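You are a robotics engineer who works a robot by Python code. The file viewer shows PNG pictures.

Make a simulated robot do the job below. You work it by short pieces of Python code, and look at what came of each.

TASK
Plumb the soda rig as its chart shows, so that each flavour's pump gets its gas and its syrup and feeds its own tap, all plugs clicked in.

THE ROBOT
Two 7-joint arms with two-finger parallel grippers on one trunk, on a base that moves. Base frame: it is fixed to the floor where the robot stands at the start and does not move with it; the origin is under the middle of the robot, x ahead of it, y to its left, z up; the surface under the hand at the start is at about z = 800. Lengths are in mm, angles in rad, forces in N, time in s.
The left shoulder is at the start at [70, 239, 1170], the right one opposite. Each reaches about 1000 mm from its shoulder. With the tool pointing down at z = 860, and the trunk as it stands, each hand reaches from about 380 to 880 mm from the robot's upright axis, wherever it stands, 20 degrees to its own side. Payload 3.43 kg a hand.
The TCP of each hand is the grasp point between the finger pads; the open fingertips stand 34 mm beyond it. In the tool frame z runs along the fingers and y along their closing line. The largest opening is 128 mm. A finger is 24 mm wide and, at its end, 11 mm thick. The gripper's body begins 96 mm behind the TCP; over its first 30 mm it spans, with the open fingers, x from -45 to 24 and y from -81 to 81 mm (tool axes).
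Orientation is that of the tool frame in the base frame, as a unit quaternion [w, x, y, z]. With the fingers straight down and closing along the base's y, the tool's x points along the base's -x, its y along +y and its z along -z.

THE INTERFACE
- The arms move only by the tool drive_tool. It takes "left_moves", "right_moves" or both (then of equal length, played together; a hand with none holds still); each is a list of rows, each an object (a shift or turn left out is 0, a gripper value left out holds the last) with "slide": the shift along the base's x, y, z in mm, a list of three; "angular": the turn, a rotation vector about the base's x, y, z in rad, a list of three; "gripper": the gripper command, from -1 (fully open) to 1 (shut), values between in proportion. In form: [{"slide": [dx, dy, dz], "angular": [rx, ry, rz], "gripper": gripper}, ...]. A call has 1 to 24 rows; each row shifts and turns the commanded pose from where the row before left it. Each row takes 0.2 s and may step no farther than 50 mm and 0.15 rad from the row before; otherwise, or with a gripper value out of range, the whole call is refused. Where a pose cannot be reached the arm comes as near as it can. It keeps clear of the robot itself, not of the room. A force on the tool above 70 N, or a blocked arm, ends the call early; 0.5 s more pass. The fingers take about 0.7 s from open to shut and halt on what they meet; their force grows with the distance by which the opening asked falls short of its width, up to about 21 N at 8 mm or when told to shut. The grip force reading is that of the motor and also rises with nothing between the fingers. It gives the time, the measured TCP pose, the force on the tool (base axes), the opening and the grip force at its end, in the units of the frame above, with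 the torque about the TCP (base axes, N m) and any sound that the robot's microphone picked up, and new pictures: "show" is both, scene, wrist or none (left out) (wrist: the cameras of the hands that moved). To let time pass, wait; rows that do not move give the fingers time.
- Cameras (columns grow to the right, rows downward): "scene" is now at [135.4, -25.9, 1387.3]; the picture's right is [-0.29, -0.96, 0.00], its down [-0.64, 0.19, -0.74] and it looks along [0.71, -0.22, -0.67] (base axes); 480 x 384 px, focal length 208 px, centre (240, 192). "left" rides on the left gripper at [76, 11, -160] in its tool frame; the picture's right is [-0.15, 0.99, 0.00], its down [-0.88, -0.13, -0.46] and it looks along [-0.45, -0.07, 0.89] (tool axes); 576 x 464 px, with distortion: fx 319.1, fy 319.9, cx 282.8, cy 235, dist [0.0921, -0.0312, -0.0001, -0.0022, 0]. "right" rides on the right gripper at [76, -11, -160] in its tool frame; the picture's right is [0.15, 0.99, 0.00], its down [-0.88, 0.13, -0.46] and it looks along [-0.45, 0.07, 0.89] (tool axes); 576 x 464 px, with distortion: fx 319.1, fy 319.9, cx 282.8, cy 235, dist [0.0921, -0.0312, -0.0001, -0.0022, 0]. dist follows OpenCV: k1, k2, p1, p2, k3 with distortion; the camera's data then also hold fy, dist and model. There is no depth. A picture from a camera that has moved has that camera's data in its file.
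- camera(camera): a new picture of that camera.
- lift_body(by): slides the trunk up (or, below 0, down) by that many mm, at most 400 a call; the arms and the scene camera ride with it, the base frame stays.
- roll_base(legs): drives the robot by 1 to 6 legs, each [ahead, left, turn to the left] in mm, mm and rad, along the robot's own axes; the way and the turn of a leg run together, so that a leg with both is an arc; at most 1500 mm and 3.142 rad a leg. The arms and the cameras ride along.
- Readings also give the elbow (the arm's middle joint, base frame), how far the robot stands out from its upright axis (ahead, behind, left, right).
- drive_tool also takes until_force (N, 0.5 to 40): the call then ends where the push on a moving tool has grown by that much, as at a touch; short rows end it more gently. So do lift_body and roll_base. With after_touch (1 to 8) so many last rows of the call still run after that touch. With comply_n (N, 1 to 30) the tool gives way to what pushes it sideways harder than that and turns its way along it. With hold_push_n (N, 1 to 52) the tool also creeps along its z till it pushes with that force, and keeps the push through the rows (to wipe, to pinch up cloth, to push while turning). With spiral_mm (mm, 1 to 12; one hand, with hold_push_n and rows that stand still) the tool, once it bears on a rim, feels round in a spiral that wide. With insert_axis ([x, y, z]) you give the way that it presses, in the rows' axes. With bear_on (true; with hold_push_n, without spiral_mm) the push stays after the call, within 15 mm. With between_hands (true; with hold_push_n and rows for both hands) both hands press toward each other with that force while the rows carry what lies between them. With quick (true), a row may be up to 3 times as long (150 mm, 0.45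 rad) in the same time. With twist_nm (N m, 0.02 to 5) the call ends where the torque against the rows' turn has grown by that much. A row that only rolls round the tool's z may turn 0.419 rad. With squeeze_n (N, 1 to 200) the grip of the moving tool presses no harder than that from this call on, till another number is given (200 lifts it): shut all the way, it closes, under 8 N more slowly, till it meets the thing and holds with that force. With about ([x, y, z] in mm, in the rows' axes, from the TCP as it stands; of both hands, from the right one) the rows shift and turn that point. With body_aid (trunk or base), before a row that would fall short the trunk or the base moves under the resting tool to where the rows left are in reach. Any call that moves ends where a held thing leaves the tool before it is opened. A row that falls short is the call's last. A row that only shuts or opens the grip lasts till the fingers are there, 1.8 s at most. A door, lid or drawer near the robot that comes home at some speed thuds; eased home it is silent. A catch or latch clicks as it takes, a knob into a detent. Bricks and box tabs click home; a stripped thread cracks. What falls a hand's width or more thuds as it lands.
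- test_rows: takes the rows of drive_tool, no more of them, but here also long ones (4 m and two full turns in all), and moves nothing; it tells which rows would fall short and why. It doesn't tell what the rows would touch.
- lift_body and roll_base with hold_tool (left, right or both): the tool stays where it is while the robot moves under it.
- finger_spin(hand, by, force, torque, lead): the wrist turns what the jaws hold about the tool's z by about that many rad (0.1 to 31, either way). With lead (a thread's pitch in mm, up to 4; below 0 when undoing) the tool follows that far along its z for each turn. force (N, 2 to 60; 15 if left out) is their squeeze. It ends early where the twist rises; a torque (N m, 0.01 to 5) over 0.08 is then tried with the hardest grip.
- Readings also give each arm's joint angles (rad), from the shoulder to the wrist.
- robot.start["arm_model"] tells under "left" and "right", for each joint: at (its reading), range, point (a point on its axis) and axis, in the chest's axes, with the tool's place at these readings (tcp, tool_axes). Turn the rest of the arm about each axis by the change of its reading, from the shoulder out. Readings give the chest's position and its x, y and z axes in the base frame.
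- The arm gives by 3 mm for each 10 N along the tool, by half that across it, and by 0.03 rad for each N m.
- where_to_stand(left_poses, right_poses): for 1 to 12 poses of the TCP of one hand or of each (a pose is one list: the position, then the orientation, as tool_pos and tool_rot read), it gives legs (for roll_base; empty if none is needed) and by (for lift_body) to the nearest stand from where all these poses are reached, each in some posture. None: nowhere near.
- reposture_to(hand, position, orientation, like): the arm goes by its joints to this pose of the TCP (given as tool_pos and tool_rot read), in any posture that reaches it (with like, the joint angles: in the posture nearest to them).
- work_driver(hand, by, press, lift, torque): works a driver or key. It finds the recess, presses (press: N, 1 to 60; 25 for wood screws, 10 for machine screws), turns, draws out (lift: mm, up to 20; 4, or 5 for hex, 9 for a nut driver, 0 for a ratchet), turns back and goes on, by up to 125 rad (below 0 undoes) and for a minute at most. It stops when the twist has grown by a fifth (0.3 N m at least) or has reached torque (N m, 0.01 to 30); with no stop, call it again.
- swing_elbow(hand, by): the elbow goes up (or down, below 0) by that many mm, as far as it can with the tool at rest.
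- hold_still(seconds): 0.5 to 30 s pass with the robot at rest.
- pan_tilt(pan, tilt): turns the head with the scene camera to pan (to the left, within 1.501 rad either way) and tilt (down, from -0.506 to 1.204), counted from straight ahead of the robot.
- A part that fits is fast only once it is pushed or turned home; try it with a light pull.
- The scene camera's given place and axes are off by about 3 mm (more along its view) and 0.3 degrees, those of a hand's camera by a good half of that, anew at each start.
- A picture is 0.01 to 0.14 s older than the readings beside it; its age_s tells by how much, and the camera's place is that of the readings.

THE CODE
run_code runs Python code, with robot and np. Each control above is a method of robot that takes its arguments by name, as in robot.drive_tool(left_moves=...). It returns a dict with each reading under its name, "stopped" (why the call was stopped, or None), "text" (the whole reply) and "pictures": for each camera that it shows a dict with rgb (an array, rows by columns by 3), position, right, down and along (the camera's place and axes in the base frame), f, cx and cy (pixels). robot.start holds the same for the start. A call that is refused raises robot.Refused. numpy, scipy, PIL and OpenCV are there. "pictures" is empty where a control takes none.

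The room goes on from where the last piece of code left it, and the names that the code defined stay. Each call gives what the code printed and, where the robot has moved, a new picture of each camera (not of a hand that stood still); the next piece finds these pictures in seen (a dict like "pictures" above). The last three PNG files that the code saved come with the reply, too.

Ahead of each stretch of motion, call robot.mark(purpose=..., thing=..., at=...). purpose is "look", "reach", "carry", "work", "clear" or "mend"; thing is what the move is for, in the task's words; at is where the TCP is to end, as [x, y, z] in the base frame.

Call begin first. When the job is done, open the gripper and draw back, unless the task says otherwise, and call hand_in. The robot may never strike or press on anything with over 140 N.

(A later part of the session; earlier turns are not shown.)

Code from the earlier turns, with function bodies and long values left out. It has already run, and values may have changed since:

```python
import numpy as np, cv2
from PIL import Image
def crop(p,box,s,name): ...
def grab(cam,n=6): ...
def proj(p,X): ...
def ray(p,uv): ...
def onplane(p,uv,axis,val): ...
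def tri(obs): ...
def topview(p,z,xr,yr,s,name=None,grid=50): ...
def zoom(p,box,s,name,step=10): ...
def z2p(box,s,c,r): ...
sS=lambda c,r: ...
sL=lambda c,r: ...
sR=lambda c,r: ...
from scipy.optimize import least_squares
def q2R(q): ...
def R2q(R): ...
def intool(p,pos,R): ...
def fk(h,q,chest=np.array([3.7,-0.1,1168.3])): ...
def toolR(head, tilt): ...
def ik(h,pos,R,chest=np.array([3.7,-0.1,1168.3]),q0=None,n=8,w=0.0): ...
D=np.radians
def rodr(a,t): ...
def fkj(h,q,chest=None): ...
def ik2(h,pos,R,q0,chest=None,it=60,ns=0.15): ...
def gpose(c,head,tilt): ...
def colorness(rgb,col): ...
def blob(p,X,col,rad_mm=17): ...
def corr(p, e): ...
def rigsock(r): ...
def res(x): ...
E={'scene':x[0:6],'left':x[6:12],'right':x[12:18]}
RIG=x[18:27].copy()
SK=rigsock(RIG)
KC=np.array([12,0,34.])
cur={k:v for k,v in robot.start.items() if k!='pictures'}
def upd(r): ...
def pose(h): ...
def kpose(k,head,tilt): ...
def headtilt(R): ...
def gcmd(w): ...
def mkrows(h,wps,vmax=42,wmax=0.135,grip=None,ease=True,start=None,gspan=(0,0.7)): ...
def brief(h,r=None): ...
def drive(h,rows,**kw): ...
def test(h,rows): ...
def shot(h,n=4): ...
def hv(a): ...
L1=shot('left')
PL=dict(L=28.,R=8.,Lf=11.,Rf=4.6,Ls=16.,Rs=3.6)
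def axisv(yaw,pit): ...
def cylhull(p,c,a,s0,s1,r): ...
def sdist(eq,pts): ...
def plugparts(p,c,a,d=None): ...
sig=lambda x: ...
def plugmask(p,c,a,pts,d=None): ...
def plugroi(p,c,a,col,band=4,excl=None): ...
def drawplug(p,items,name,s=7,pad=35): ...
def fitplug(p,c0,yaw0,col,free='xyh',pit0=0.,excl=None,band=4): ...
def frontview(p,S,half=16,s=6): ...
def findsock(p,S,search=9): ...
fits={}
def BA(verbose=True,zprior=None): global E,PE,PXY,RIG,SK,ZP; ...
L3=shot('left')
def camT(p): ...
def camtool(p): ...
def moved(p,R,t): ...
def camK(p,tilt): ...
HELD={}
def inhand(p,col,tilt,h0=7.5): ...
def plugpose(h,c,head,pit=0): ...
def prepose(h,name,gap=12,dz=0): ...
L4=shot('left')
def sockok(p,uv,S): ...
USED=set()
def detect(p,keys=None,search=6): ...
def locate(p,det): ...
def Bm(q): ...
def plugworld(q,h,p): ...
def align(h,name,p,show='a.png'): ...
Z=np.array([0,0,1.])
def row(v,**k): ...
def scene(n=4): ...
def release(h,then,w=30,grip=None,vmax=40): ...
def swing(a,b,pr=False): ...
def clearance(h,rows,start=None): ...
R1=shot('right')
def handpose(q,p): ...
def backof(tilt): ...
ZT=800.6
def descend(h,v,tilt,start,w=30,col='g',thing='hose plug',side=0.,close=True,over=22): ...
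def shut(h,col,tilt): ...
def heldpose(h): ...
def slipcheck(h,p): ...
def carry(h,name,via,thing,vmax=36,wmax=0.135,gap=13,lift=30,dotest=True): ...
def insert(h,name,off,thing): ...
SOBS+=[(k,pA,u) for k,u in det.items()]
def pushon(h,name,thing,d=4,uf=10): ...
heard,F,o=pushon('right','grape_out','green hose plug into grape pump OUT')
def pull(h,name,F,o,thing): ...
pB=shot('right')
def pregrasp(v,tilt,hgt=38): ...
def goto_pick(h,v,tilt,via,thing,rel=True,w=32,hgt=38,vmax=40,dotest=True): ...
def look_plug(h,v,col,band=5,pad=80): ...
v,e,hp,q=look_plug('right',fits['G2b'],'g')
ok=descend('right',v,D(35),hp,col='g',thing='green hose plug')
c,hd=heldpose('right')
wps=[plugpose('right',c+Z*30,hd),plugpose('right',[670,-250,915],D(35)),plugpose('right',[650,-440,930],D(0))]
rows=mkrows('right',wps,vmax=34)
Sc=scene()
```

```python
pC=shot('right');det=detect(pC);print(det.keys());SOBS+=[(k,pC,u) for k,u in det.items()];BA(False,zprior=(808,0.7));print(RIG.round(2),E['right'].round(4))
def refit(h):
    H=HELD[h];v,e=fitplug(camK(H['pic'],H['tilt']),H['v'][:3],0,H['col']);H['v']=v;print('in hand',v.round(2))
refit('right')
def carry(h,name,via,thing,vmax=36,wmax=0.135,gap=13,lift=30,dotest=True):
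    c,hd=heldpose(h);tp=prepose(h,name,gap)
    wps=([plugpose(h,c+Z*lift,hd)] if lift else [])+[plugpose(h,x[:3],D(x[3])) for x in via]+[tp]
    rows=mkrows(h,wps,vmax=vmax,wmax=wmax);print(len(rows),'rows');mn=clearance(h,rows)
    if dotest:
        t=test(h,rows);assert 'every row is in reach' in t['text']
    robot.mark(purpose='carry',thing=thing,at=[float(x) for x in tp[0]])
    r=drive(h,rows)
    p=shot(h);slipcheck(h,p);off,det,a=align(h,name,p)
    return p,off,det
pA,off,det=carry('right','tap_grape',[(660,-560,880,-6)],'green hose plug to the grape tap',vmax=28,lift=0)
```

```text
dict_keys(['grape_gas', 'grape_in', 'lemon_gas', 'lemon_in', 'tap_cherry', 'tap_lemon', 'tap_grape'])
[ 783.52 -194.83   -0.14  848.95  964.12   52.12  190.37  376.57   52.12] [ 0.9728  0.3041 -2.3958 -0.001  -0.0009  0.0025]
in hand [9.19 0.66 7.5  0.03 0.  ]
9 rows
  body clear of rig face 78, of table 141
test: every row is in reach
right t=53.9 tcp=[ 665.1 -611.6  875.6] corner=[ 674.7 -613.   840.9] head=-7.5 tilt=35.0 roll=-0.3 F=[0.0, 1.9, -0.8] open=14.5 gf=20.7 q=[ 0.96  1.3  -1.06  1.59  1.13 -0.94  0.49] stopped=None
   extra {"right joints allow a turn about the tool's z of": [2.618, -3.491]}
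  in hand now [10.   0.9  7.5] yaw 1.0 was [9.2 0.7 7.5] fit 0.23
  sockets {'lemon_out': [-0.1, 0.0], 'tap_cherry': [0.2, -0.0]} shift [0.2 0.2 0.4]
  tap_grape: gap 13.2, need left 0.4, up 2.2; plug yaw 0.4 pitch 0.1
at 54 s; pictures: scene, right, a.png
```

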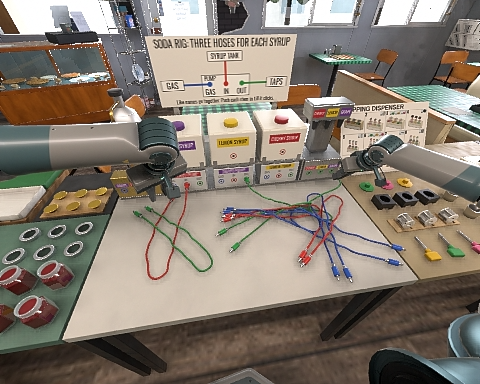

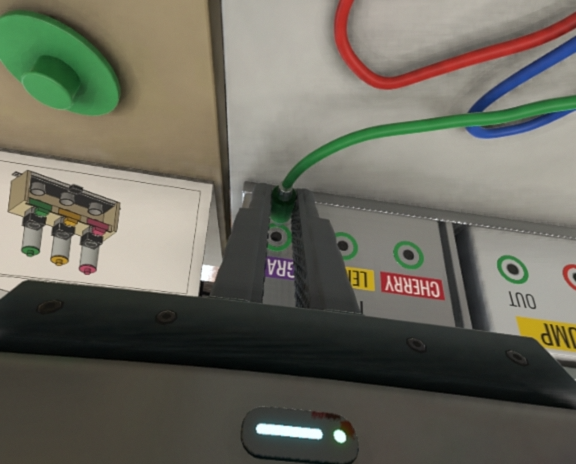

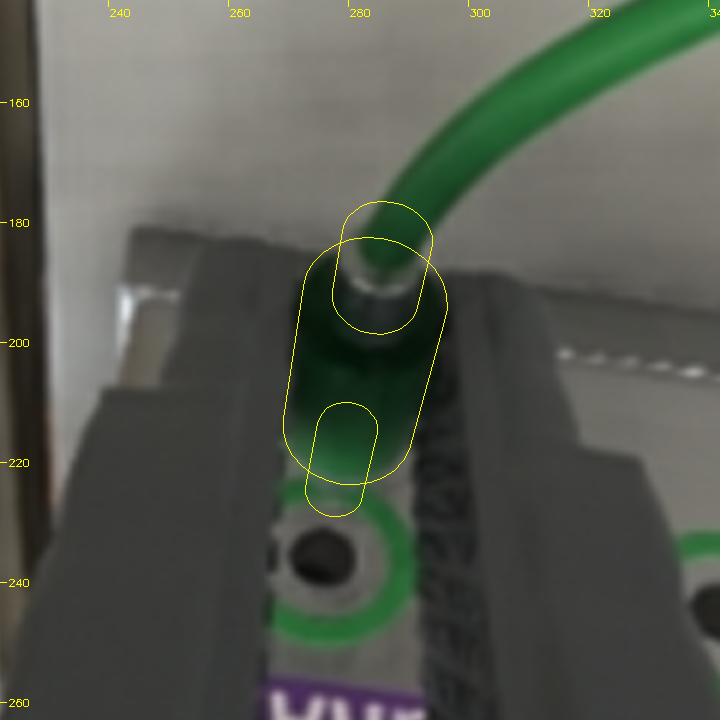

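```python
def align(h,name,p,show='a.png',direct=True):
    det=detect(p);q=locate(p,det);n=hv(RIG[2]);V=hv(RIG[2]+np.pi/2);c,a=plugworld(q,h,p)
    if direct and name not in det and (SK[name]-c)@n>36:
        with np.errstate(all='ignore'): u=findsock(q,SK[name],3)
        if np.all(np.isfinite(u)) and np.linalg.norm(u-proj(q,SK[name]))<1.5 and sockok(q,u,SK[name])[0]<0.55: det[name]=u;q=locate(p,det);c,a=plugworld(q,h,p)
    S=SK[name];tip=c+28*a;off=np.array([(S-tip)@n,(S-tip)@V,(S-tip)[2]])
    print(f'  {name}: gap {off[0]:.1f}, need left {off[1]:.1f}, up {off[2]:.1f}; plug yaw {np.degrees(np.arctan2(a@V,a@n)):.1f} pitch {np.degrees(np.arcsin(a[2])):.1f}')
    if show: drawplug(q,[(c,a)],show,s=6,pad=60)
    return off,det,a
def insert(h,name,off,thing):
    n=hv(RIG[2]);V=hv(RIG[2]+np.pi/2);p0=pose(h)[0]
    robot.mark(purpose='work',thing=thing,at=[float(x) for x in p0+n*(off[0]+15.7)+V*off[1]+Z*off[2]])
    lat=V*off[1]+Z*off[2];d1=max(off[0]-4,0);rest=off[0]-d1+16+7.5;k=int(np.ceil(rest/3.6))
    k1=max(2,int(np.ceil(np.hypot(d1,np.linalg.norm(lat))/4.9)))
    rows=[row((n*d1+lat)/k1)]*k1+[row(n*rest/k)]*k
    r=drive(h,rows,until_force=20);heard=r.get('heard')
    p=shot(h);o,_,_=align(h,name,p);F=-np.array(cur[h+'_ft_force'])@n
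    print('  heard',heard,'push',round(F,1))
    if not(heard and 'snap' in heard and o[0]<-14): print('NOT SEATED?');return False
    return pull(h,name,F,o,thing)
def brief(h,r=None):
    p,R=pose(h);hd,tl,ro=headtilt(R)
    print(f"{h} t={cur['time_s']} corner={(p+R@KC).round(1)} head={np.degrees(hd):.1f} tilt={np.degrees(tl):.1f} roll={np.degrees(ro):.1f} F={cur[h+'_ft_force']} open={cur[h+'_opening']} q={np.round(cur[h+'_joint angles'],2)} elbow={cur[h+'_elbow']} stopped={(cur['stopped'] or '')[:90]}")
    if r is not None:
        ex={k:v for k,v in r.items() if k not in robot.start and k!='pictures' and not any(s in k for s in('joints allow','mean force','stopped in row'))}
        if ex: print('   extra',ex)
H=HELD['right'];print(fitplug(camK(pA,H['tilt']),H['v'][:3],0,'g',free='xyhp'),fitplug(camK(H['pic'],H['tilt']),H['v'][:3],0,'g',free='xyhp'))
off,det,a=align('right','tap_grape',pA)
print(insert('right','tap_grape',off,'green hose plug into the grape tap'))
Sc=scene();topview(Sc,807.5,(280,870),(-700,330),1.4,'b.png')
```

```text
(array([13.0548003 ,  0.91642691,  7.5       ,  0.00699156,  0.1274797 ]), 0.24898780606142212) (array([ 9.32407207,  0.59493678,  7.5       ,  0.0304176 , -0.10126974]), 0.12143878383222496)
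  sockets {'lemon_out': [-0.1, 0.0], 'tap_cherry': [0.2, -0.0]} shift [0.2 0.2 0.4]
  sockets {'lemon_out': [-0.1, 0.1], 'tap_cherry': [0.1, 0.0], 'tap_grape': [0.1, -0.1]} shift [0.3 0.2 0.6]
  tap_grape: gap 13.1, need left 0.3, up 2.3; plug yaw 0.4 pitch 0.1
right t=57.1 corner=[ 703.2 -617.3  841.4] head=-7.6 tilt=34.5 roll=-0.3 F=[-2.0, 2.4, 0.7] open=14.6 q=[ 1.    1.23 -1.04  1.48  1.15 -0.98  0.42] elbow=[223.3, -631.4, 1087.1] stopped=stopped in row 10 (right hand): the force on the tool changed by as much as was asked; the
   extra {'heard': 'snap'}
  sockets {'lemon_out': [-0.2, -0.1], 'tap_cherry': [0.1, 0.0], 'tap_lemon': [0.1, 0.0]} shift [ 0.4 -0.6  1.2]
  tap_grape: gap -16.6, need left -0.7, up 0.9; plug yaw 0.3 pitch -0.6
  heard snap push 2.3
right t=57.8 corner=[ 703.2 -617.1  841.2] head=-7.8 tilt=34.9 roll=-0.2 F=[3.6, 0.0, -1.1] open=14.7 q=[ 1.    1.23 -1.04  1.49  1.14 -0.97  0.43] elbow=[221.6, -634.6, 1088.0] stopped=
  sockets {'lemon_out': [-0.2, 0.2], 'tap_cherry': [0.1, 0.0], 'tap_lemon': [0.1, -0.1]} shift [1.  0.5 0.5]
  tap_grape: gap -16.9, need left -0.8, up 0.6; plug yaw 0.2 pitch 0.0
  pull 3.6 N, moved out -0.3 heard None
True
at 58 s; pictures: scene, right, a.png, b.png
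```

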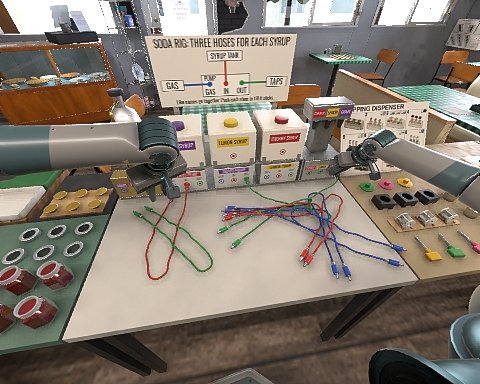

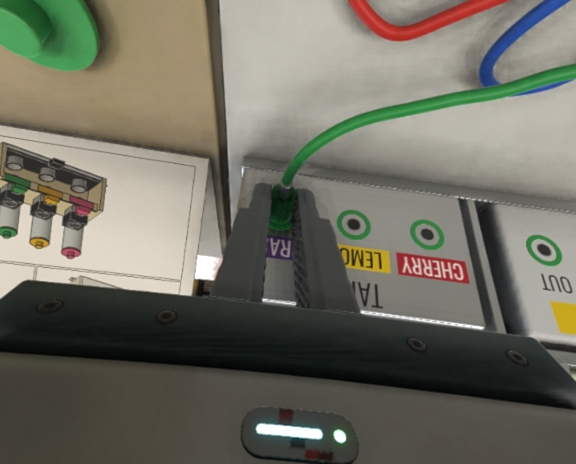

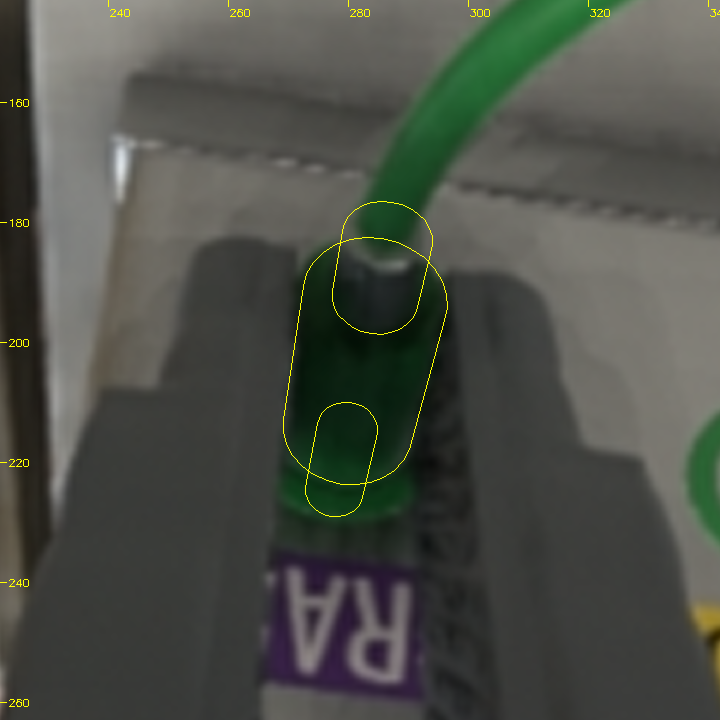

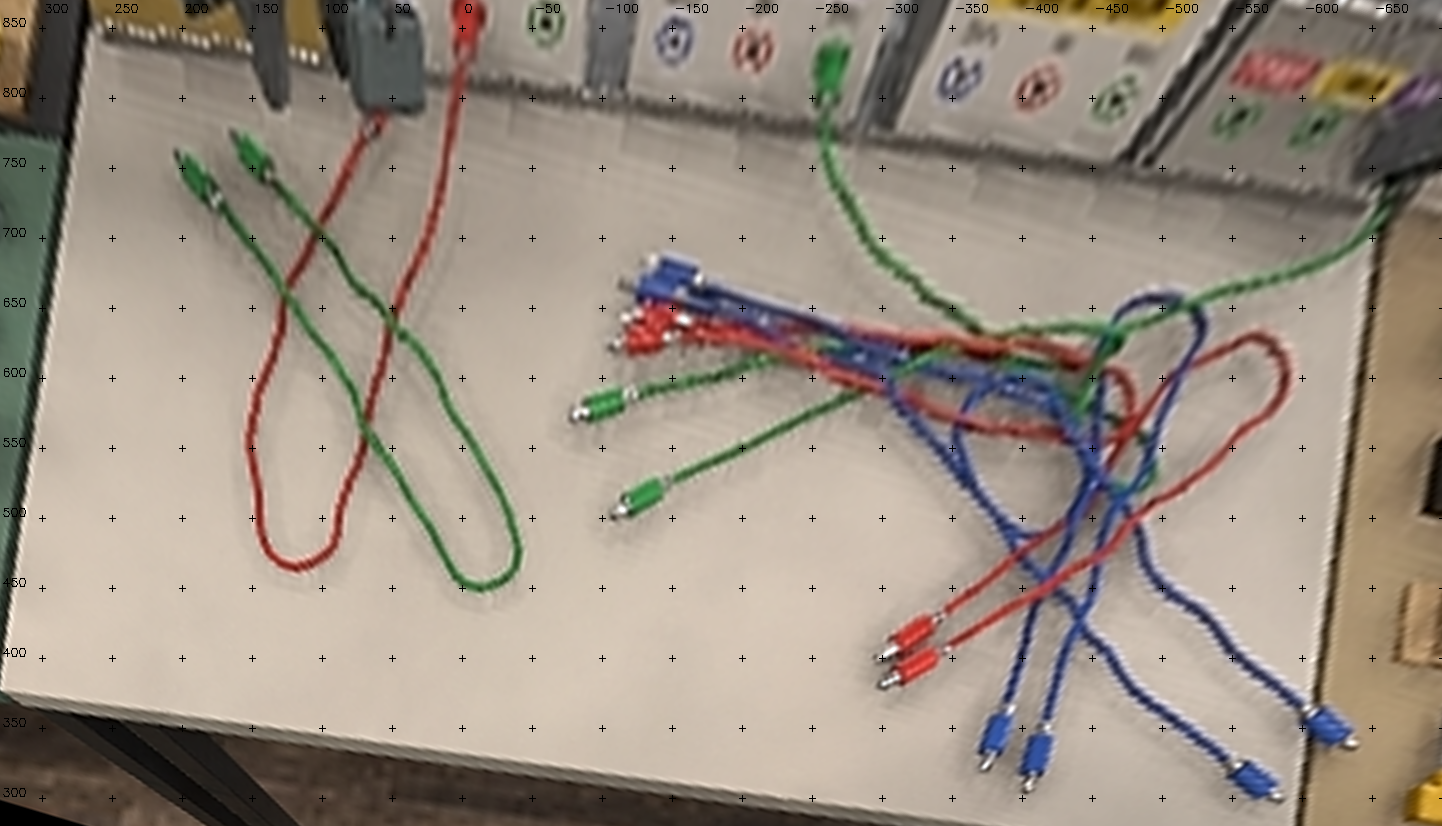

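```python
vR3l=np.array([395,-326,807.9,D(124),0])
v0=vR3l.copy();v0[:3]-=30*hv(v0[3])
goto_pick('right',v0,D(30),[(600,-560,935,15,33),(480,-410,925,85,30)],'red hose plug',w=30,hgt=48)
p=shot('right');q=corr(p,E['right']);hp=handpose(q,p)
topview(q,808,(340,520),(-430,-250),5,'a.png',grid=20)
```

```text
20 rows
  body clear of rig face 55, of table 155
test: every row is in reach
right t=58.8 corner=[ 703.1 -616.2  841.3] head=-7.9 tilt=34.9 roll=-0.3 F=[-0.1, -1.0, -0.1] open=31.5 q=[ 0.99  1.24 -1.04  1.5   1.14 -0.97  0.43] elbow=[218.7, -633.0, 1090.0] stopped=
right t=63.2 corner=[ 415.3 -358.2  849.6] head=124.2 tilt=30.4 roll=-0.1 F=[0.7, -0.3, -0.3] open=30.0 q=[ 0.96  1.29 -1.04  2.    1.92 -1.54 -1.51] elbow=[197.3, -647.4, 1099.3] stopped=
at 63 s; pictures: scene, right, a.png
```

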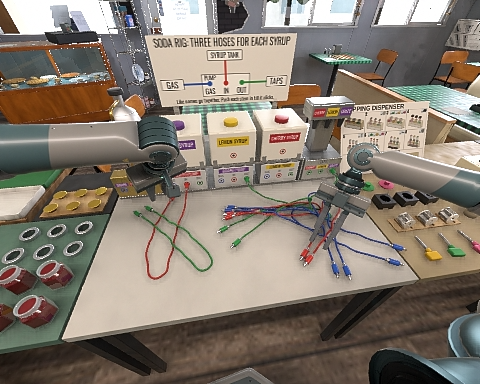

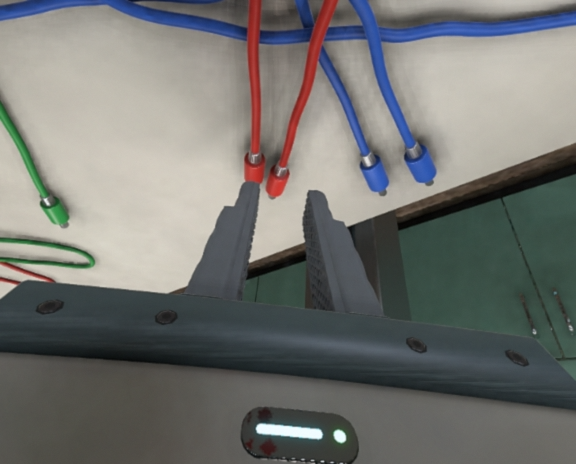

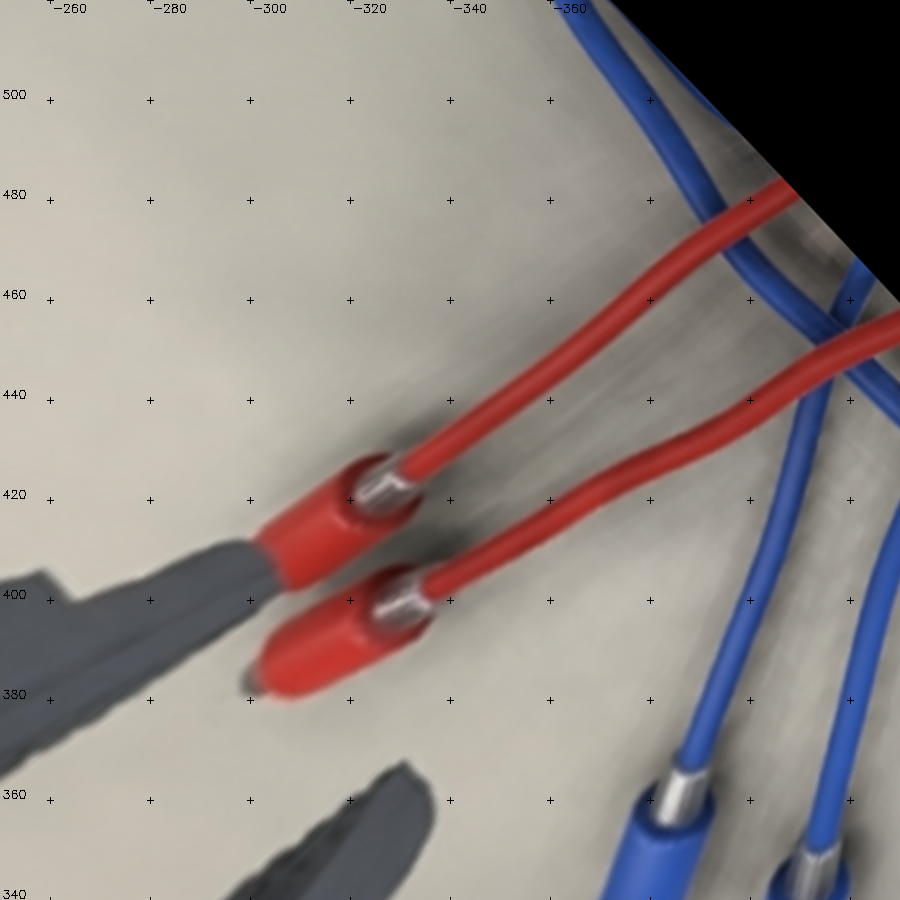

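```python
def exclude(q,vs,m=1.5):
    Hs=[cylhull(q,v[:3],axisv(v[3],v[4]),-23,13,7.5)[1] for v in vs]
    return lambda pts: np.any([sdist(H,pts)<m for H in Hs],0)
va=np.array([392,-318,807.9,D(116),0]);vb=np.array([415,-315,807.9,D(124),0])
for i in range(2):
    va,e1=fitplug(q,va[:3],va[3],'r',excl=exclude(q,[vb]),band=3);vb,e2=fitplug(q,vb[:3],vb[3],'r',excl=exclude(q,[va]),band=3)
print(va.round(1),np.degrees(va[3]),e1,vb.round(1),np.degrees(vb[3]),e2)
drawplug(q,[(v[:3],axisv(v[3],0)) for v in(va,vb)],'b.png',s=7,pad=55)
f=hv(va[3]);l=hv(va[3]+np.pi/2)
print('neighbour',(vb[:3]-va[:3])@f,(vb[:3]-va[:3])@l)
for nm,pts in(('own',[(405,-340),(414,-357),(421,-369),(429,-383)]),('nb',[(431,-340),(439,-352),(446,-361),(460,-379)])):
    print(nm,[(round((np.r_[x,808]-va[:3])@f),round((np.r_[x,808]-va[:3])@l,1)) for x in pts])
```

```text
[ 393.8 -319.5  807.9    2.1    0. ] 118.21718024936442 0.16585304949130245 [ 415.4 -317.4  807.9    2.2    0. ] 125.72285541518934 0.2817998944577458
neighbour -8.274488051011664 -20.029987751076558
own [(-23, np.float64(-0.2)), (-43, np.float64(-0.1)), (-56, np.float64(-0.6)), (-73, np.float64(-1.0))]
nb [(-36, np.float64(-23.1)), (-50, np.float64(-24.5)), (-61, np.float64(-26.4)), (-84, np.float64(-30.2))]
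at 63 s; pictures: b.png
```

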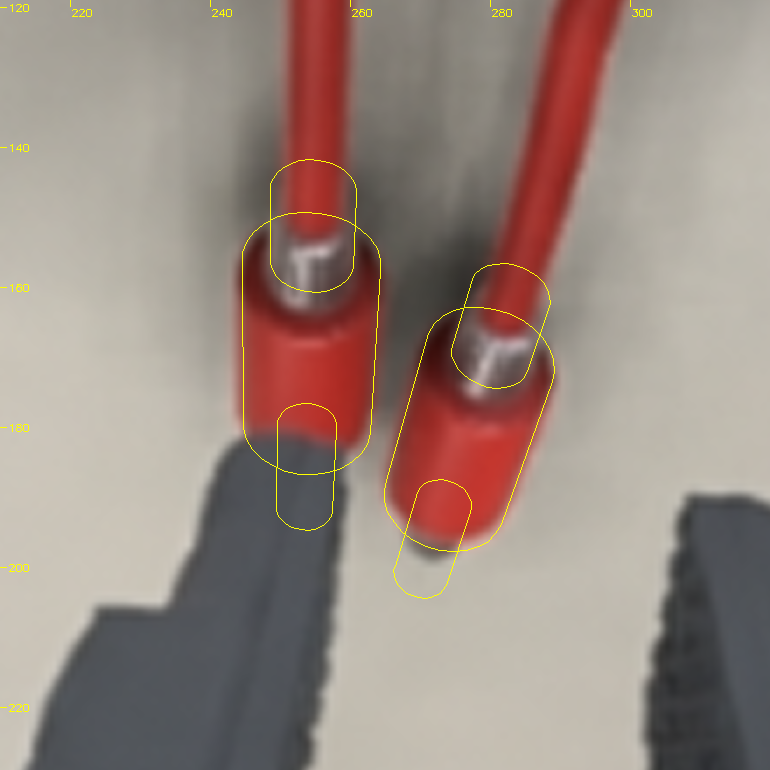

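```python
from scipy.special import erfc
def chroma(rgb,col):
    f=rgb.astype(np.float32);r,g,b=f[...,0],f[...,1],f[...,2]
    return {'r':r-(g+b)/2,'g':g-(r+b)/2,'b':b-(r+g)/2}[col],(r+g+b)/3
BL={'left':1.0,'right':0.9,'scene':0.8}
PL.update(Rh=3.1)
def basis(p,v,pts,d,bl):
    c=v[:3];a=axisv(v[3],v[4]);h=d['L']/2;s_=lambda H:0.5*erfc(sdist(H[1],pts)/(bl*1.414))
    B=s_(cylhull(p,c,a,-h,h,d['R']));t=(p['position']-c)@a
    F=s_(cylhull(p,c,a,-h-d['Lf'],-h,d['Rf']));Hs=s_(cylhull(p,c,a,-h-d['Lf']-14,-h-d['Lf'],d['Rh']))
    u0,u1=proj(p,c-a*h),proj(p,c+a*h);e=(u1-u0)/np.linalg.norm(u1-u0);sc=p['f']/((c-p['position'])@p['along'])
    s=(pts-(u0+u1)/2)@e/(13*sc);u=(pts-(u0+u1)/2)@np.array([-e[1],e[0]])/(7.5*sc)
    if t<-h:
        Fa=s_(cylhull(p,c,a,-h-.01,-h,d['R']));side=np.clip(B-Fa,0,1)*(1-F);face=Fa*(1-F)*(1-Hs);hose=Hs
    elif t>h:
        Fa=s_(cylhull(p,c,a,h,h+.01,d['R']));S=s_(cylhull(p,c,a,h,h+d['Ls']-2,d['Rs']));side=np.clip(B-Fa,0,1)*(1-S);face=Fa*(1-S);hose=Hs*(1-F)*(1-B)
    else: side=B;face=0*B;hose=Hs*(1-F)
    return np.stack([side,side*u,side*u*u,side*s,face,hose],1)
def fit2(p,v0,col,free='xyhp',zfun=None,excl=None,d=None,band=3.0,bl=None,prior=None):
    d=d or PL;bl=bl or BL[p['name']];v=np.array(v0,float);idx=['xyzhp'.index(ch) for ch in free];sc=np.array([1,1,1,.04,.04])[idx]
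    Cm,Ym=chroma(p['rgb'],col)
    for it in range(2):
        a=axisv(v[3],v[4]);B=cylhull(p,v[:3],a,-13,13,7.5);F=cylhull(p,v[:3],a,-13-d['Lf']-3,-13,4.5)
        al=np.vstack([B[0],F[0]]);lo=np.maximum(al.min(0)-6,0).astype(int);hi=np.minimum(al.max(0)+7,Cm.shape[::-1]).astype(int)
        yy,xx=np.mgrid[lo[1]:hi[1],lo[0]:hi[0]];pts=np.stack([xx.ravel(),yy.ravel()],1).astype(float)
        k=(sdist(B[1],pts)<band)|(sdist(F[1],pts)<0.5)
        if excl is not None: k&=~excl(pts)
        pts=pts[k];C=Cm[yy,xx].ravel()[k];Y=Ym[yy,xx].ravel()[k];amp=np.percentile(C,85)-np.percentile(C,10)
        def full(x):
            w=v.copy();w[idx]+=x*sc
            if zfun: w[2]=zfun(w)
            return w
        def f(x):
            A=basis(p,full(x),pts,d,bl);A=np.c_[A,Y*np.clip(1-A[:,0]-A[:,4]-A[:,5],0,1)/100]
            co=np.linalg.solve(A.T@A+1e-3*np.eye(7),A.T@C);return (A@co-C)/amp
        s=least_squares(f,np.zeros(len(idx)),loss='soft_l1',f_scale=0.15,max_nfev=25,jac=lambda x:np.stack([(f(x+0.05*e)-f(x-0.05*e))/0.1 for e in np.eye(len(idx))],1));v=full(s.x)
    return v,float(np.sqrt(np.mean(s.fun**2)))
ztab=lambda w:800.4+7.5*np.cos(w[4])+13*abs(np.sin(w[4]))
flat=[(corr(L1,E['left']),[731.5,28,807.9,D(-27),0],'r'),(corr(L1,E['left']),[758,70,807.9,D(-29),0],'r'),(corr(L1,E['left']),[694,-169,807.9,D(63),0],'g'),(corr(R1,E['right']),[694,-169,807.9,D(63),0],'g'),(corr(R1,E['right']),[728,-192,807.9,D(59),0],'g'),(corr(pB,E['right']),[696,-168,807.9,D(63),0],'g')]
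flat=[(p_,fitplug(p_,v_[:3],v_[3],c_)[0],c_) for p_,v_,c_ in flat]
def cost(**k):
    d=dict(PL);d.update(k);return np.mean([fit2(p_,v_,c_,free='xyh',d=d)[1] for p_,v_,c_ in flat])
for key,vals in(('L',(25,26,27,28)),('R',(7,7.25,7.5,7.75)),('Lf',(8,9,10,11)),('Rf',(4,4.4,4.8,5.2)),('Rh',(2.7,3,3.3,3.6))):
    cs=[cost(**{key:x}) for x in vals];PL[key]=vals[int(np.argmin(cs))];print(key,np.round(cs,4))
for p_,v_,c_ in flat:
    v,e=fit2(p_,v_,c_);print(v[:3].round(1),np.degrees(v[3:]).round(1),round(e,3))
```

```text
L [0.0859 0.0879 0.099  0.1149]
R [0.1168 0.0986 0.0859 0.0808]
Lf [0.1    0.0857 0.0808 0.0882]
Rf [0.0883 0.0818 0.0798 0.0835]
Rh [0.0771 0.0778 0.0857 0.0977]
[731.   28.1 807.9] [-26.9   2.5] 0.071
[757.6  70.4 807.9] [-30.6   2. ] 0.064
[ 694.3 -169.2  807.9] [61.5 -5.1] 0.059
[ 693.5 -168.8  807.9] [63.1 -1.2] 0.076
[ 727.4 -192.3  807.9] [58.5 -1.3] 0.06
[ 696.8 -168.4  807.9] [65.4 -2.2] 0.065
at 63 s; pictures: none, as the robot has not moved
```

```python
for key,vals in(('R',(7.75,8,8.25)),('L',(23.5,24,24.5,25)),('Lf',(9.5,10,10.5,11)),('Rh',(2.7,2.85,3))):
    cs=[cost(**{key:x}) for x in vals];PL[key]=vals[int(np.argmin(cs))];print(key,np.round(cs,4))
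for p_,v_,c_ in flat:
    v,e=fit2(p_,v_,c_);print(v[:3].round(1),np.degrees(v[3:]).round(1),round(e,3))
ztab=lambda w:800.0+7.9*np.cos(w[4])+12.3*abs(np.sin(w[4]))
va,e=fit2(q,va,'r',zfun=ztab,excl=exclude(q,[vb],2));va,e=fit2(q,va,'r',zfun=ztab,excl=exclude(q,[vb],2));print('target',va[:3].round(1),np.degrees(va[3:]).round(1),e)
drawplug(q,[(va[:3],axisv(va[3],va[4]))],'b.png',s=9,pad=40)
for nm,P_,tl,col,v_ in(('L3',L3,29.8,'r',[13.5,0,7.9,0,0]),('L4',L4,29.8,'r',[13.5,0,7.9,0,0]),('G2b',HELD['right']['pic'],35,'g',[9.2,0,7.9,0,0]),('G2b at tap',pA,35,'g',[9.2,0,7.9,0,0])):
    v,e=fit2(camK(P_,D(tl)),v_,col,band=1.0);print(nm,v[:3].round(1),np.degrees(v[3:]).round(1),round(e,3))
```

```text
R [0.0771 0.0825 0.0937]
L [0.0915 0.0825 0.0776 0.0771]
Lf [0.0753 0.0771 0.082  0.0893]
Rh [0.0753 0.0754 0.0777]
[730.9  28.1 807.9] [-26.8   3.3] 0.068
[757.5  70.5 807.9] [-30.8   2.9] 0.062
[ 694.2 -169.3  807.9] [60.9 -5.6] 0.06
[ 693.4 -168.8  807.9] [63.  -0.3] 0.074
[ 727.3 -192.3  807.9] [58.6 -0.5] 0.059
[ 696.8 -168.4  807.9] [65.9 -1.5] 0.063
target [ 395.2 -321.5  809.4] [118.5  -7.3] 0.07138207373155428
L3 [12.8 -0.5  7.9] [-1.2  3.4] 0.1
L4 [13.2 -0.4  7.9] [-0.7  4.3] 0.11
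G2b [8.4 0.6 7.9] [ 0.9 -3.8] 0.147
G2b at tap [9.3 0.3 7.9] [-2.1 -0.5] 0.19
at 63 s; pictures: b.png
```

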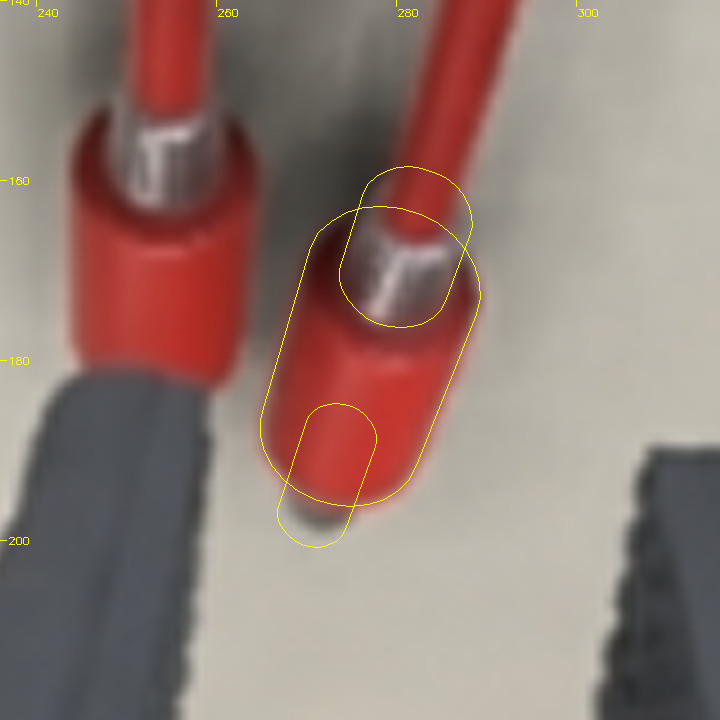

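```python
def slipin(h,v,tilt,start,path,thing,vmax=13):
    """path: (along, left, corner height over table, opening) in the plug's own axes"""
    f=hv(v[3]);l=hv(v[3]+np.pi/2);rows=[];st=start;w0=cur[h+'_opening']
    for a,b,z,w in path:
        k=v[:3]+a*f+b*l;k[2]=ZT+z;tp=kpose(k,v[3],tilt)
        rr=mkrows(h,[tp],vmax=vmax,wmax=0.1,start=st,ease=False);st=tp
        for i,r_ in enumerate(rr): r_['gripper']=gcmd(w0+(w-w0)*(i+1)/len(rr))
        rows+=rr;w0=w
    robot.mark(purpose='reach',thing=thing,at=[float(x) for x in tp[0]]);clearance(h,rows)
    return drive(h,rows)
slipin('right',va,D(30),hp,[(-54,5.8,30,24),(-54,5.8,16,24),(-54,5.8,3.5,24),(-53,-1,3.5,31),(-50,-8,3.5,38),(-32,-4,3.5,32),(-12,-1,3.5,28)],'red hose plug')
p=shot('right');q=corr(p,E['right']);hp=handpose(q,p)
v,e=fit2(q,va,'r',zfun=ztab);print('target',v[:3].round(1),np.degrees(v[3:]).round(1),e)
drawplug(q,[(v[:3],axisv(v[3],v[4]))],'b.png',s=6,pad=60)
```

```text
body clear of rig face 185, of table 109
right t=65.9 corner=[ 400.3 -334.5  802.2] head=118.5 tilt=30.1 roll=0.2 F=[-0.5, 0.7, -0.3] open=27.7 q=[ 0.85  1.29 -1.08  2.07  1.83 -1.37 -1.4 ] elbow=[186.6, -644.7, 1081.9] stopped=
target [ 394.1 -322.5  809.4] [120.   -7.1] 0.061511257746762
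at 66 s; pictures: scene, right, b.png
```

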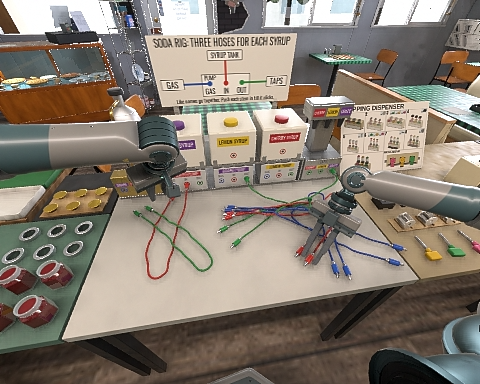

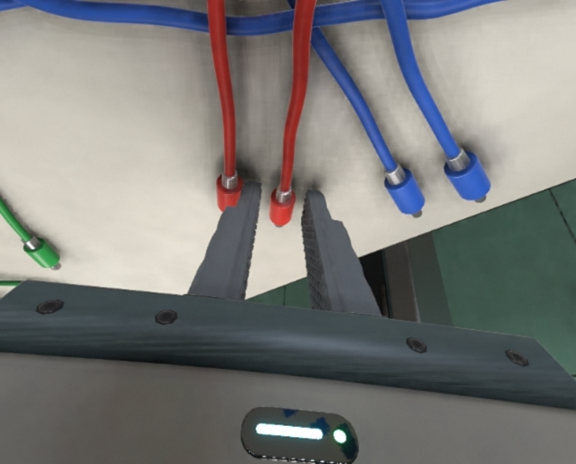

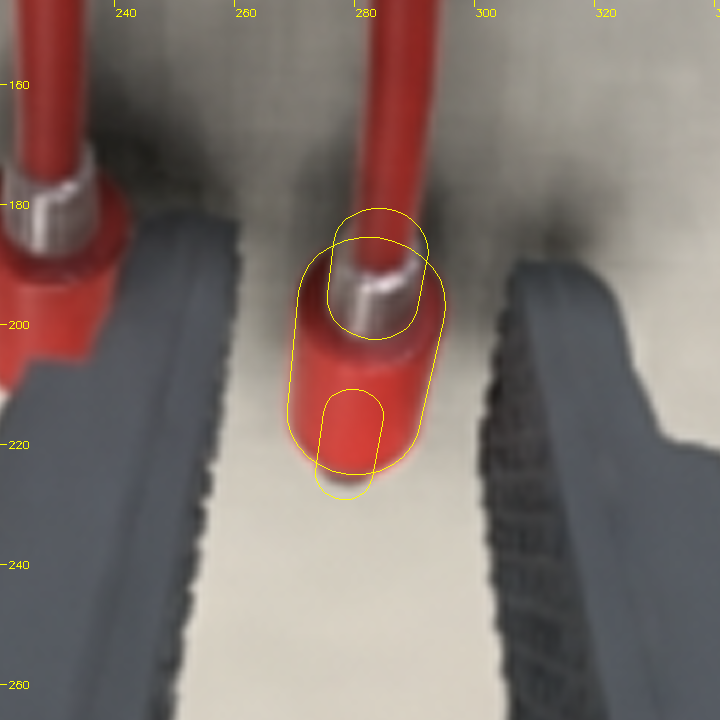

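```python
PL.update(L=25.,R=7.8,Lf=9.7,Rf=4.8,Rh=2.8,Ls=15.5)
def backof(tilt,pit=0.): return 24*np.cos(tilt-pit)+4.0-12.5
def touchshut(h,v,tilt,col,start=None,pre=None):
    pit=v[4] if abs(v[4])>D(3.5) else 0.
    rows=[]
    if start is not None:
        k=v[:3]-backof(tilt,pit)*hv(v[3]);k[2]=(start[0]+start[1]@KC)[2]-1.0
        rows=mkrows(h,[kpose(k,v[3],tilt)],vmax=4,wmax=0.03,start=start,ease=False)
    r=drive(h,rows+[row(-Z*1.8)]*4+[row(Z*0.7)],until_force=2.5,after_touch=1)
    p,R=pose(h);zc=(p+R@KC)[2]
    if not(r['stopped'] and abs(zc-800.6)<2.2): print('NO TABLE TOUCH',zc);return False
    return shut(h,col,tilt,pit)
def shut(h,col,tilt,pit=0.,z0=None):
    r=drive(h,[{'gripper':1}])
    p=shot(h);z0=z0 or ztab([0,0,0,0,pit])-800.2;ck=camK(p,tilt)
    v,e=fit2(ck,[backof(tilt,pit),0,z0,0,pit],col,free='xy',band=1.5)
    v2,e2=fit2(ck,v,col,band=1.5);print('in hand (from corner):',v[:3].round(2),'pitch',np.degrees(pit).round(1),'fit',round(e,3),'| free',v2[:3].round(1),np.degrees(v2[3:]).round(1),round(e2,3))
    v[1]*=0.6
    HELD[h]=dict(v=v,tilt=tilt,col=col,pic=p,v2=v2);drawplug(ck,[(v[:3],axisv(0,pit))],'a.png',s=6,pad=60)
    return 13<cur[h+'_opening']<15.6
def descend(h,v,tilt,start,w=30,col='g',thing='hose plug',side=0.,over=22):
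    pit=v[4] if abs(v[4])>D(3.5) else 0.
    hd=v[3];k=v[:3]-backof(tilt,pit)*hv(hd)+side*hv(hd+np.pi/2);k[2]=ZT+3.5
    tp=kpose(k,hd,tilt)
    robot.mark(purpose='reach',thing=thing,at=[float(x) for x in tp[0]-[0,0,3.5]])
    rows=mkrows(h,[(tp[0]+Z*over,tp[1]),tp],vmax=17,wmax=0.1,grip=w,start=start,gspan=(0,0.5))
    clearance(h,rows);r=drive(h,rows)
    if r['stopped']: return False
    return touchshut(h,v,tilt,col)
def slipcheck(h,p):
    H=HELD[h];ck=camK(p,H['tilt']);v,e=fit2(ck,H['v'],H['col'],band=1.0);print('  in hand now',v[:3].round(1),np.degrees(v[3:]).round(1),'was',H['v2'][:3].round(1),np.degrees(H['v2'][3:]).round(1),'fit',round(e,2))
    a=zoom(H['pic'],(255,170,315,250),7,None,0);b=zoom(p,(255,170,315,250),7,None,0)
    g=lambda im:(255*(im/255.)**0.6).astype(np.uint8);im=np.hstack([g(a),g(b)])
    for r_ in range(0,560,35): im[r_,::3]=(255,255,0)
    Image.fromarray(im).save('c.png');return v
ok=touchshut('right',v,D(30),'r',start=hp);print(ok);assert ok
print(np.degrees(headtilt(plugpose('right',[700,-380,850],RIG[2])[1])))
pA,off,det=carry('right','lemon_in',[(450,-345,915,85),(590,-375,925,30),(680,-375,880,0)],'red hose plug to lemon pump IN',vmax=30)
```

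```text
right t=67.7 corner=[ 401.5 -332.3  799.7] head=119.9 tilt=29.8 roll=-0.2 F=[-0.2, 0.3, 0.4] open=27.7 q=[ 0.85  1.29 -1.08  2.07  1.82 -1.38 -1.42] elbow=[190.6, -640.2, 1081.1] stopped=
   extra {'a touch in row 4; it went on from row 6': ''}
NO TABLE TOUCH 799.7323768317768
False
Traceback (most recent call last):
  File "code41", line 37, in <module>
    ok=touchshut('right',v,D(30),'r',start=hp);print(ok);assert ok
                                                                ^^
AssertionError
at 68 s; pictures: scene
```

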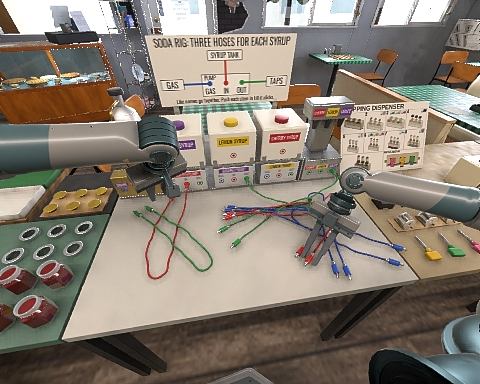

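```python
def touchshut(h,v,tilt,col,start=None):
    pit=v[4] if abs(v[4])>D(3.5) else 0.
    rows=[]
    if start is not None:
        k=v[:3]-backof(tilt,pit)*hv(v[3]);k[2]=(start[0]+start[1]@KC)[2]-1.0
        rows=mkrows(h,[kpose(k,v[3],tilt)],vmax=4,wmax=0.03,start=start,ease=False)
    r=drive(h,rows+[row(-Z*1.8)]*4+[row(Z*0.7)],until_force=2.5,after_touch=1)
    p,R=pose(h);zc=(p+R@KC)[2]
    if not((r['stopped'] or 'a touch' in r['text']) and abs(zc-800.5)<2.2): print('NO TABLE TOUCH',zc);return False
    return shut(h,col,tilt,pit)
ok=shut('right','r',D(30),v[4]);print(ok);assert ok
print(np.degrees(headtilt(plugpose('right',[700,-380,850],RIG[2])[1])))
pA,off,det=carry('right','lemon_in',[(450,-345,915,85),(590,-375,925,30),(680,-375,880,0)],'red hose plug to lemon pump IN',vmax=30)
```

```text
right t=68.8 corner=[ 400.6 -331.7  801.9] head=120.0 tilt=29.5 roll=0.3 F=[0.3, 0.5, -0.5] open=14.8 q=[ 0.85  1.28 -1.08  2.08  1.82 -1.39 -1.41] elbow=[192.9, -645.7, 1083.6] stopped=
in hand (from corner): [8.16 0.29 9.16] pitch -7.1 fit 0.081 | free [8.2 0.4 9.2] [ 0.7 -7.5] 0.076
True
[-7.86430094 37.09063998  0.        ]
20 rows
  body clear of rig face 81, of table 118
test: every row is in reach
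right t=73.3 corner=[ 709.5 -378.2  837.7] head=-7.8 tilt=37.0 roll=-0.3 F=[0.4, 0.1, -0.9] open=14.8 q=[ 0.99  0.97 -1.05  1.89  0.74 -1.32  0.99] elbow=[302.0, -576.1, 1031.6] stopped=
  in hand now [8.6 0.3 9.2] [ 1.  -6.5] was [8.2 0.4 9.2] [ 0.7 -7.5] fit 0.18
  sockets {'grape_in': [-0.0, -0.2], 'lemon_in': [-0.0, -0.0], 'lemon_out': [-0.1, 0.0], 'tap_cherry': [0.1, 0.1]} shift [-0.1 -0.4  1.7]
  lemon_in: gap 14.1, need left 1.1, up 2.2; plug yaw 0.0 pitch -0.2
at 73 s; pictures: scene, right, c.png, a.png
```

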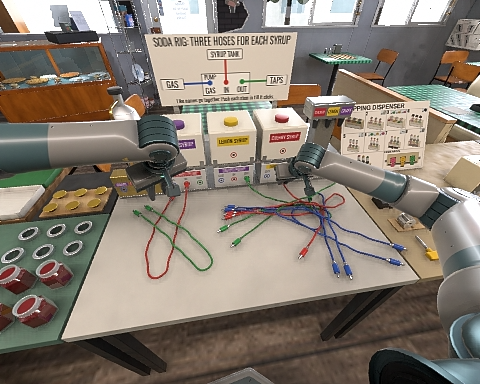

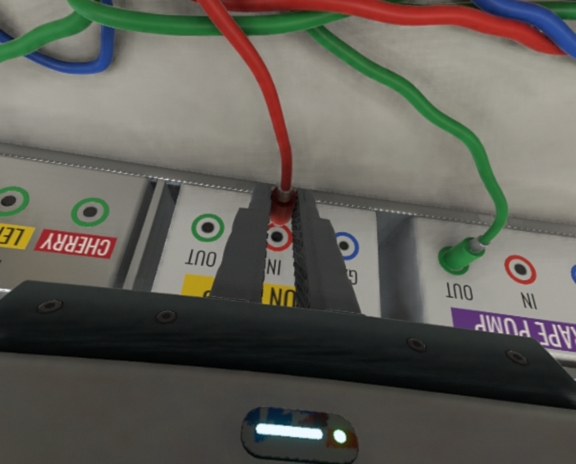

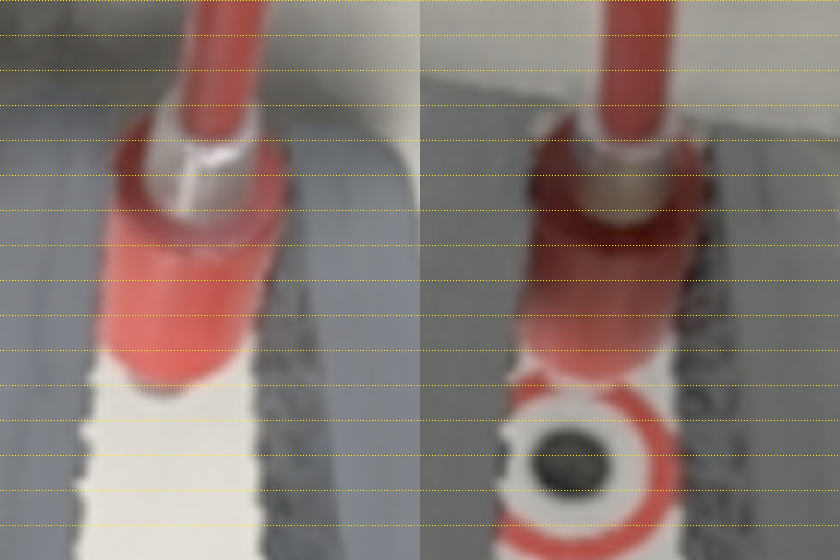

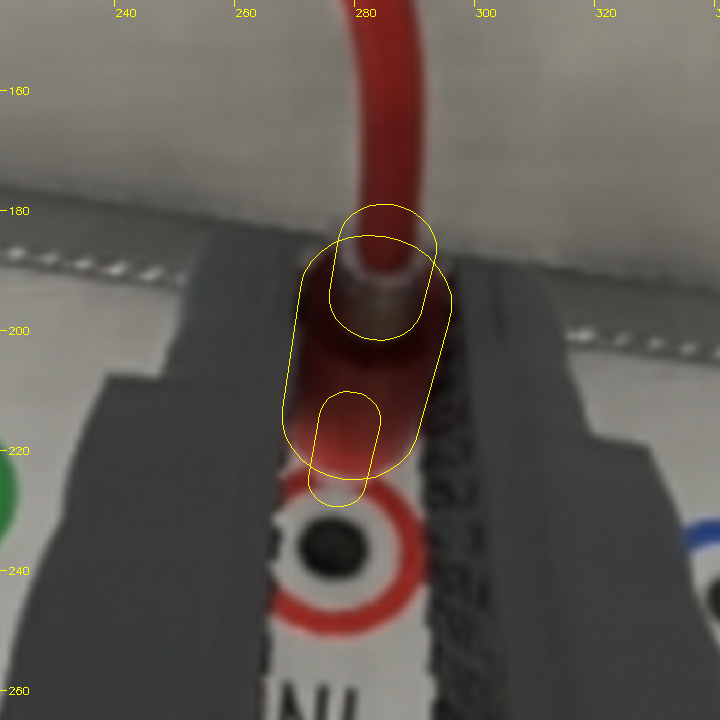

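```python
print(insert('right','lemon_in',off,'red hose plug into lemon pump IN'))
Sc=scene();topview(Sc,807.5,(280,870),(-700,330),1.4,'b.png');print(cur['chest position'])
```

```text
right t=76.3 corner=[ 737.8 -381.   840.5] head=-7.8 tilt=36.4 roll=-0.2 F=[-3.4, -0.9, -1.3] open=14.8 q=[ 1.02  0.92 -1.04  1.78  0.76 -1.31  0.92] elbow=[318.8, -562.4, 1029.8] stopped=stopped in row 11 (right hand): the force on the tool changed by as much as was asked; the
   extra {'heard': 'snap'}
  sockets {'grape_in': [0.2, 0.5], 'lemon_gas': [-0.1, 0.2], 'lemon_out': [-0.5, 0.1], 'tank_cherry': [0.9, -5.6], 'tap_cherry': [-0.3, 0.1]} shift [ 0.6 -0.6  1.6]
  lemon_in: gap -15.6, need left -0.2, up 0.0; plug yaw -0.1 pitch -0.7
  heard snap push 3.2
right t=77.0 corner=[ 737.9 -381.2  840.1] head=-8.0 tilt=37.1 roll=-0.5 F=[3.3, -0.7, -3.2] open=14.8 q=[ 1.01  0.93 -1.04  1.79  0.75 -1.3   0.93] elbow=[315.8, -563.3, 1030.2] stopped=
  sockets {'grape_in': [0.1, 0.4], 'lemon_gas': [-0.1, 0.2], 'lemon_out': [-0.5, 0.2], 'tank_cherry': [1.0, -6.6], 'tap_cherry': [-0.4, 0.1]} shift [ 0.2 -0.7  1.6]
  lemon_in: gap -15.7, need left -0.2, up -0.0; plug yaw -0.0 pitch 0.0
  pull 3.4 N, moved out -0.1 heard None
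True
[6.0, -1.0, 1163.4]
at 77 s; pictures: scene, right, a.png, b.png
```

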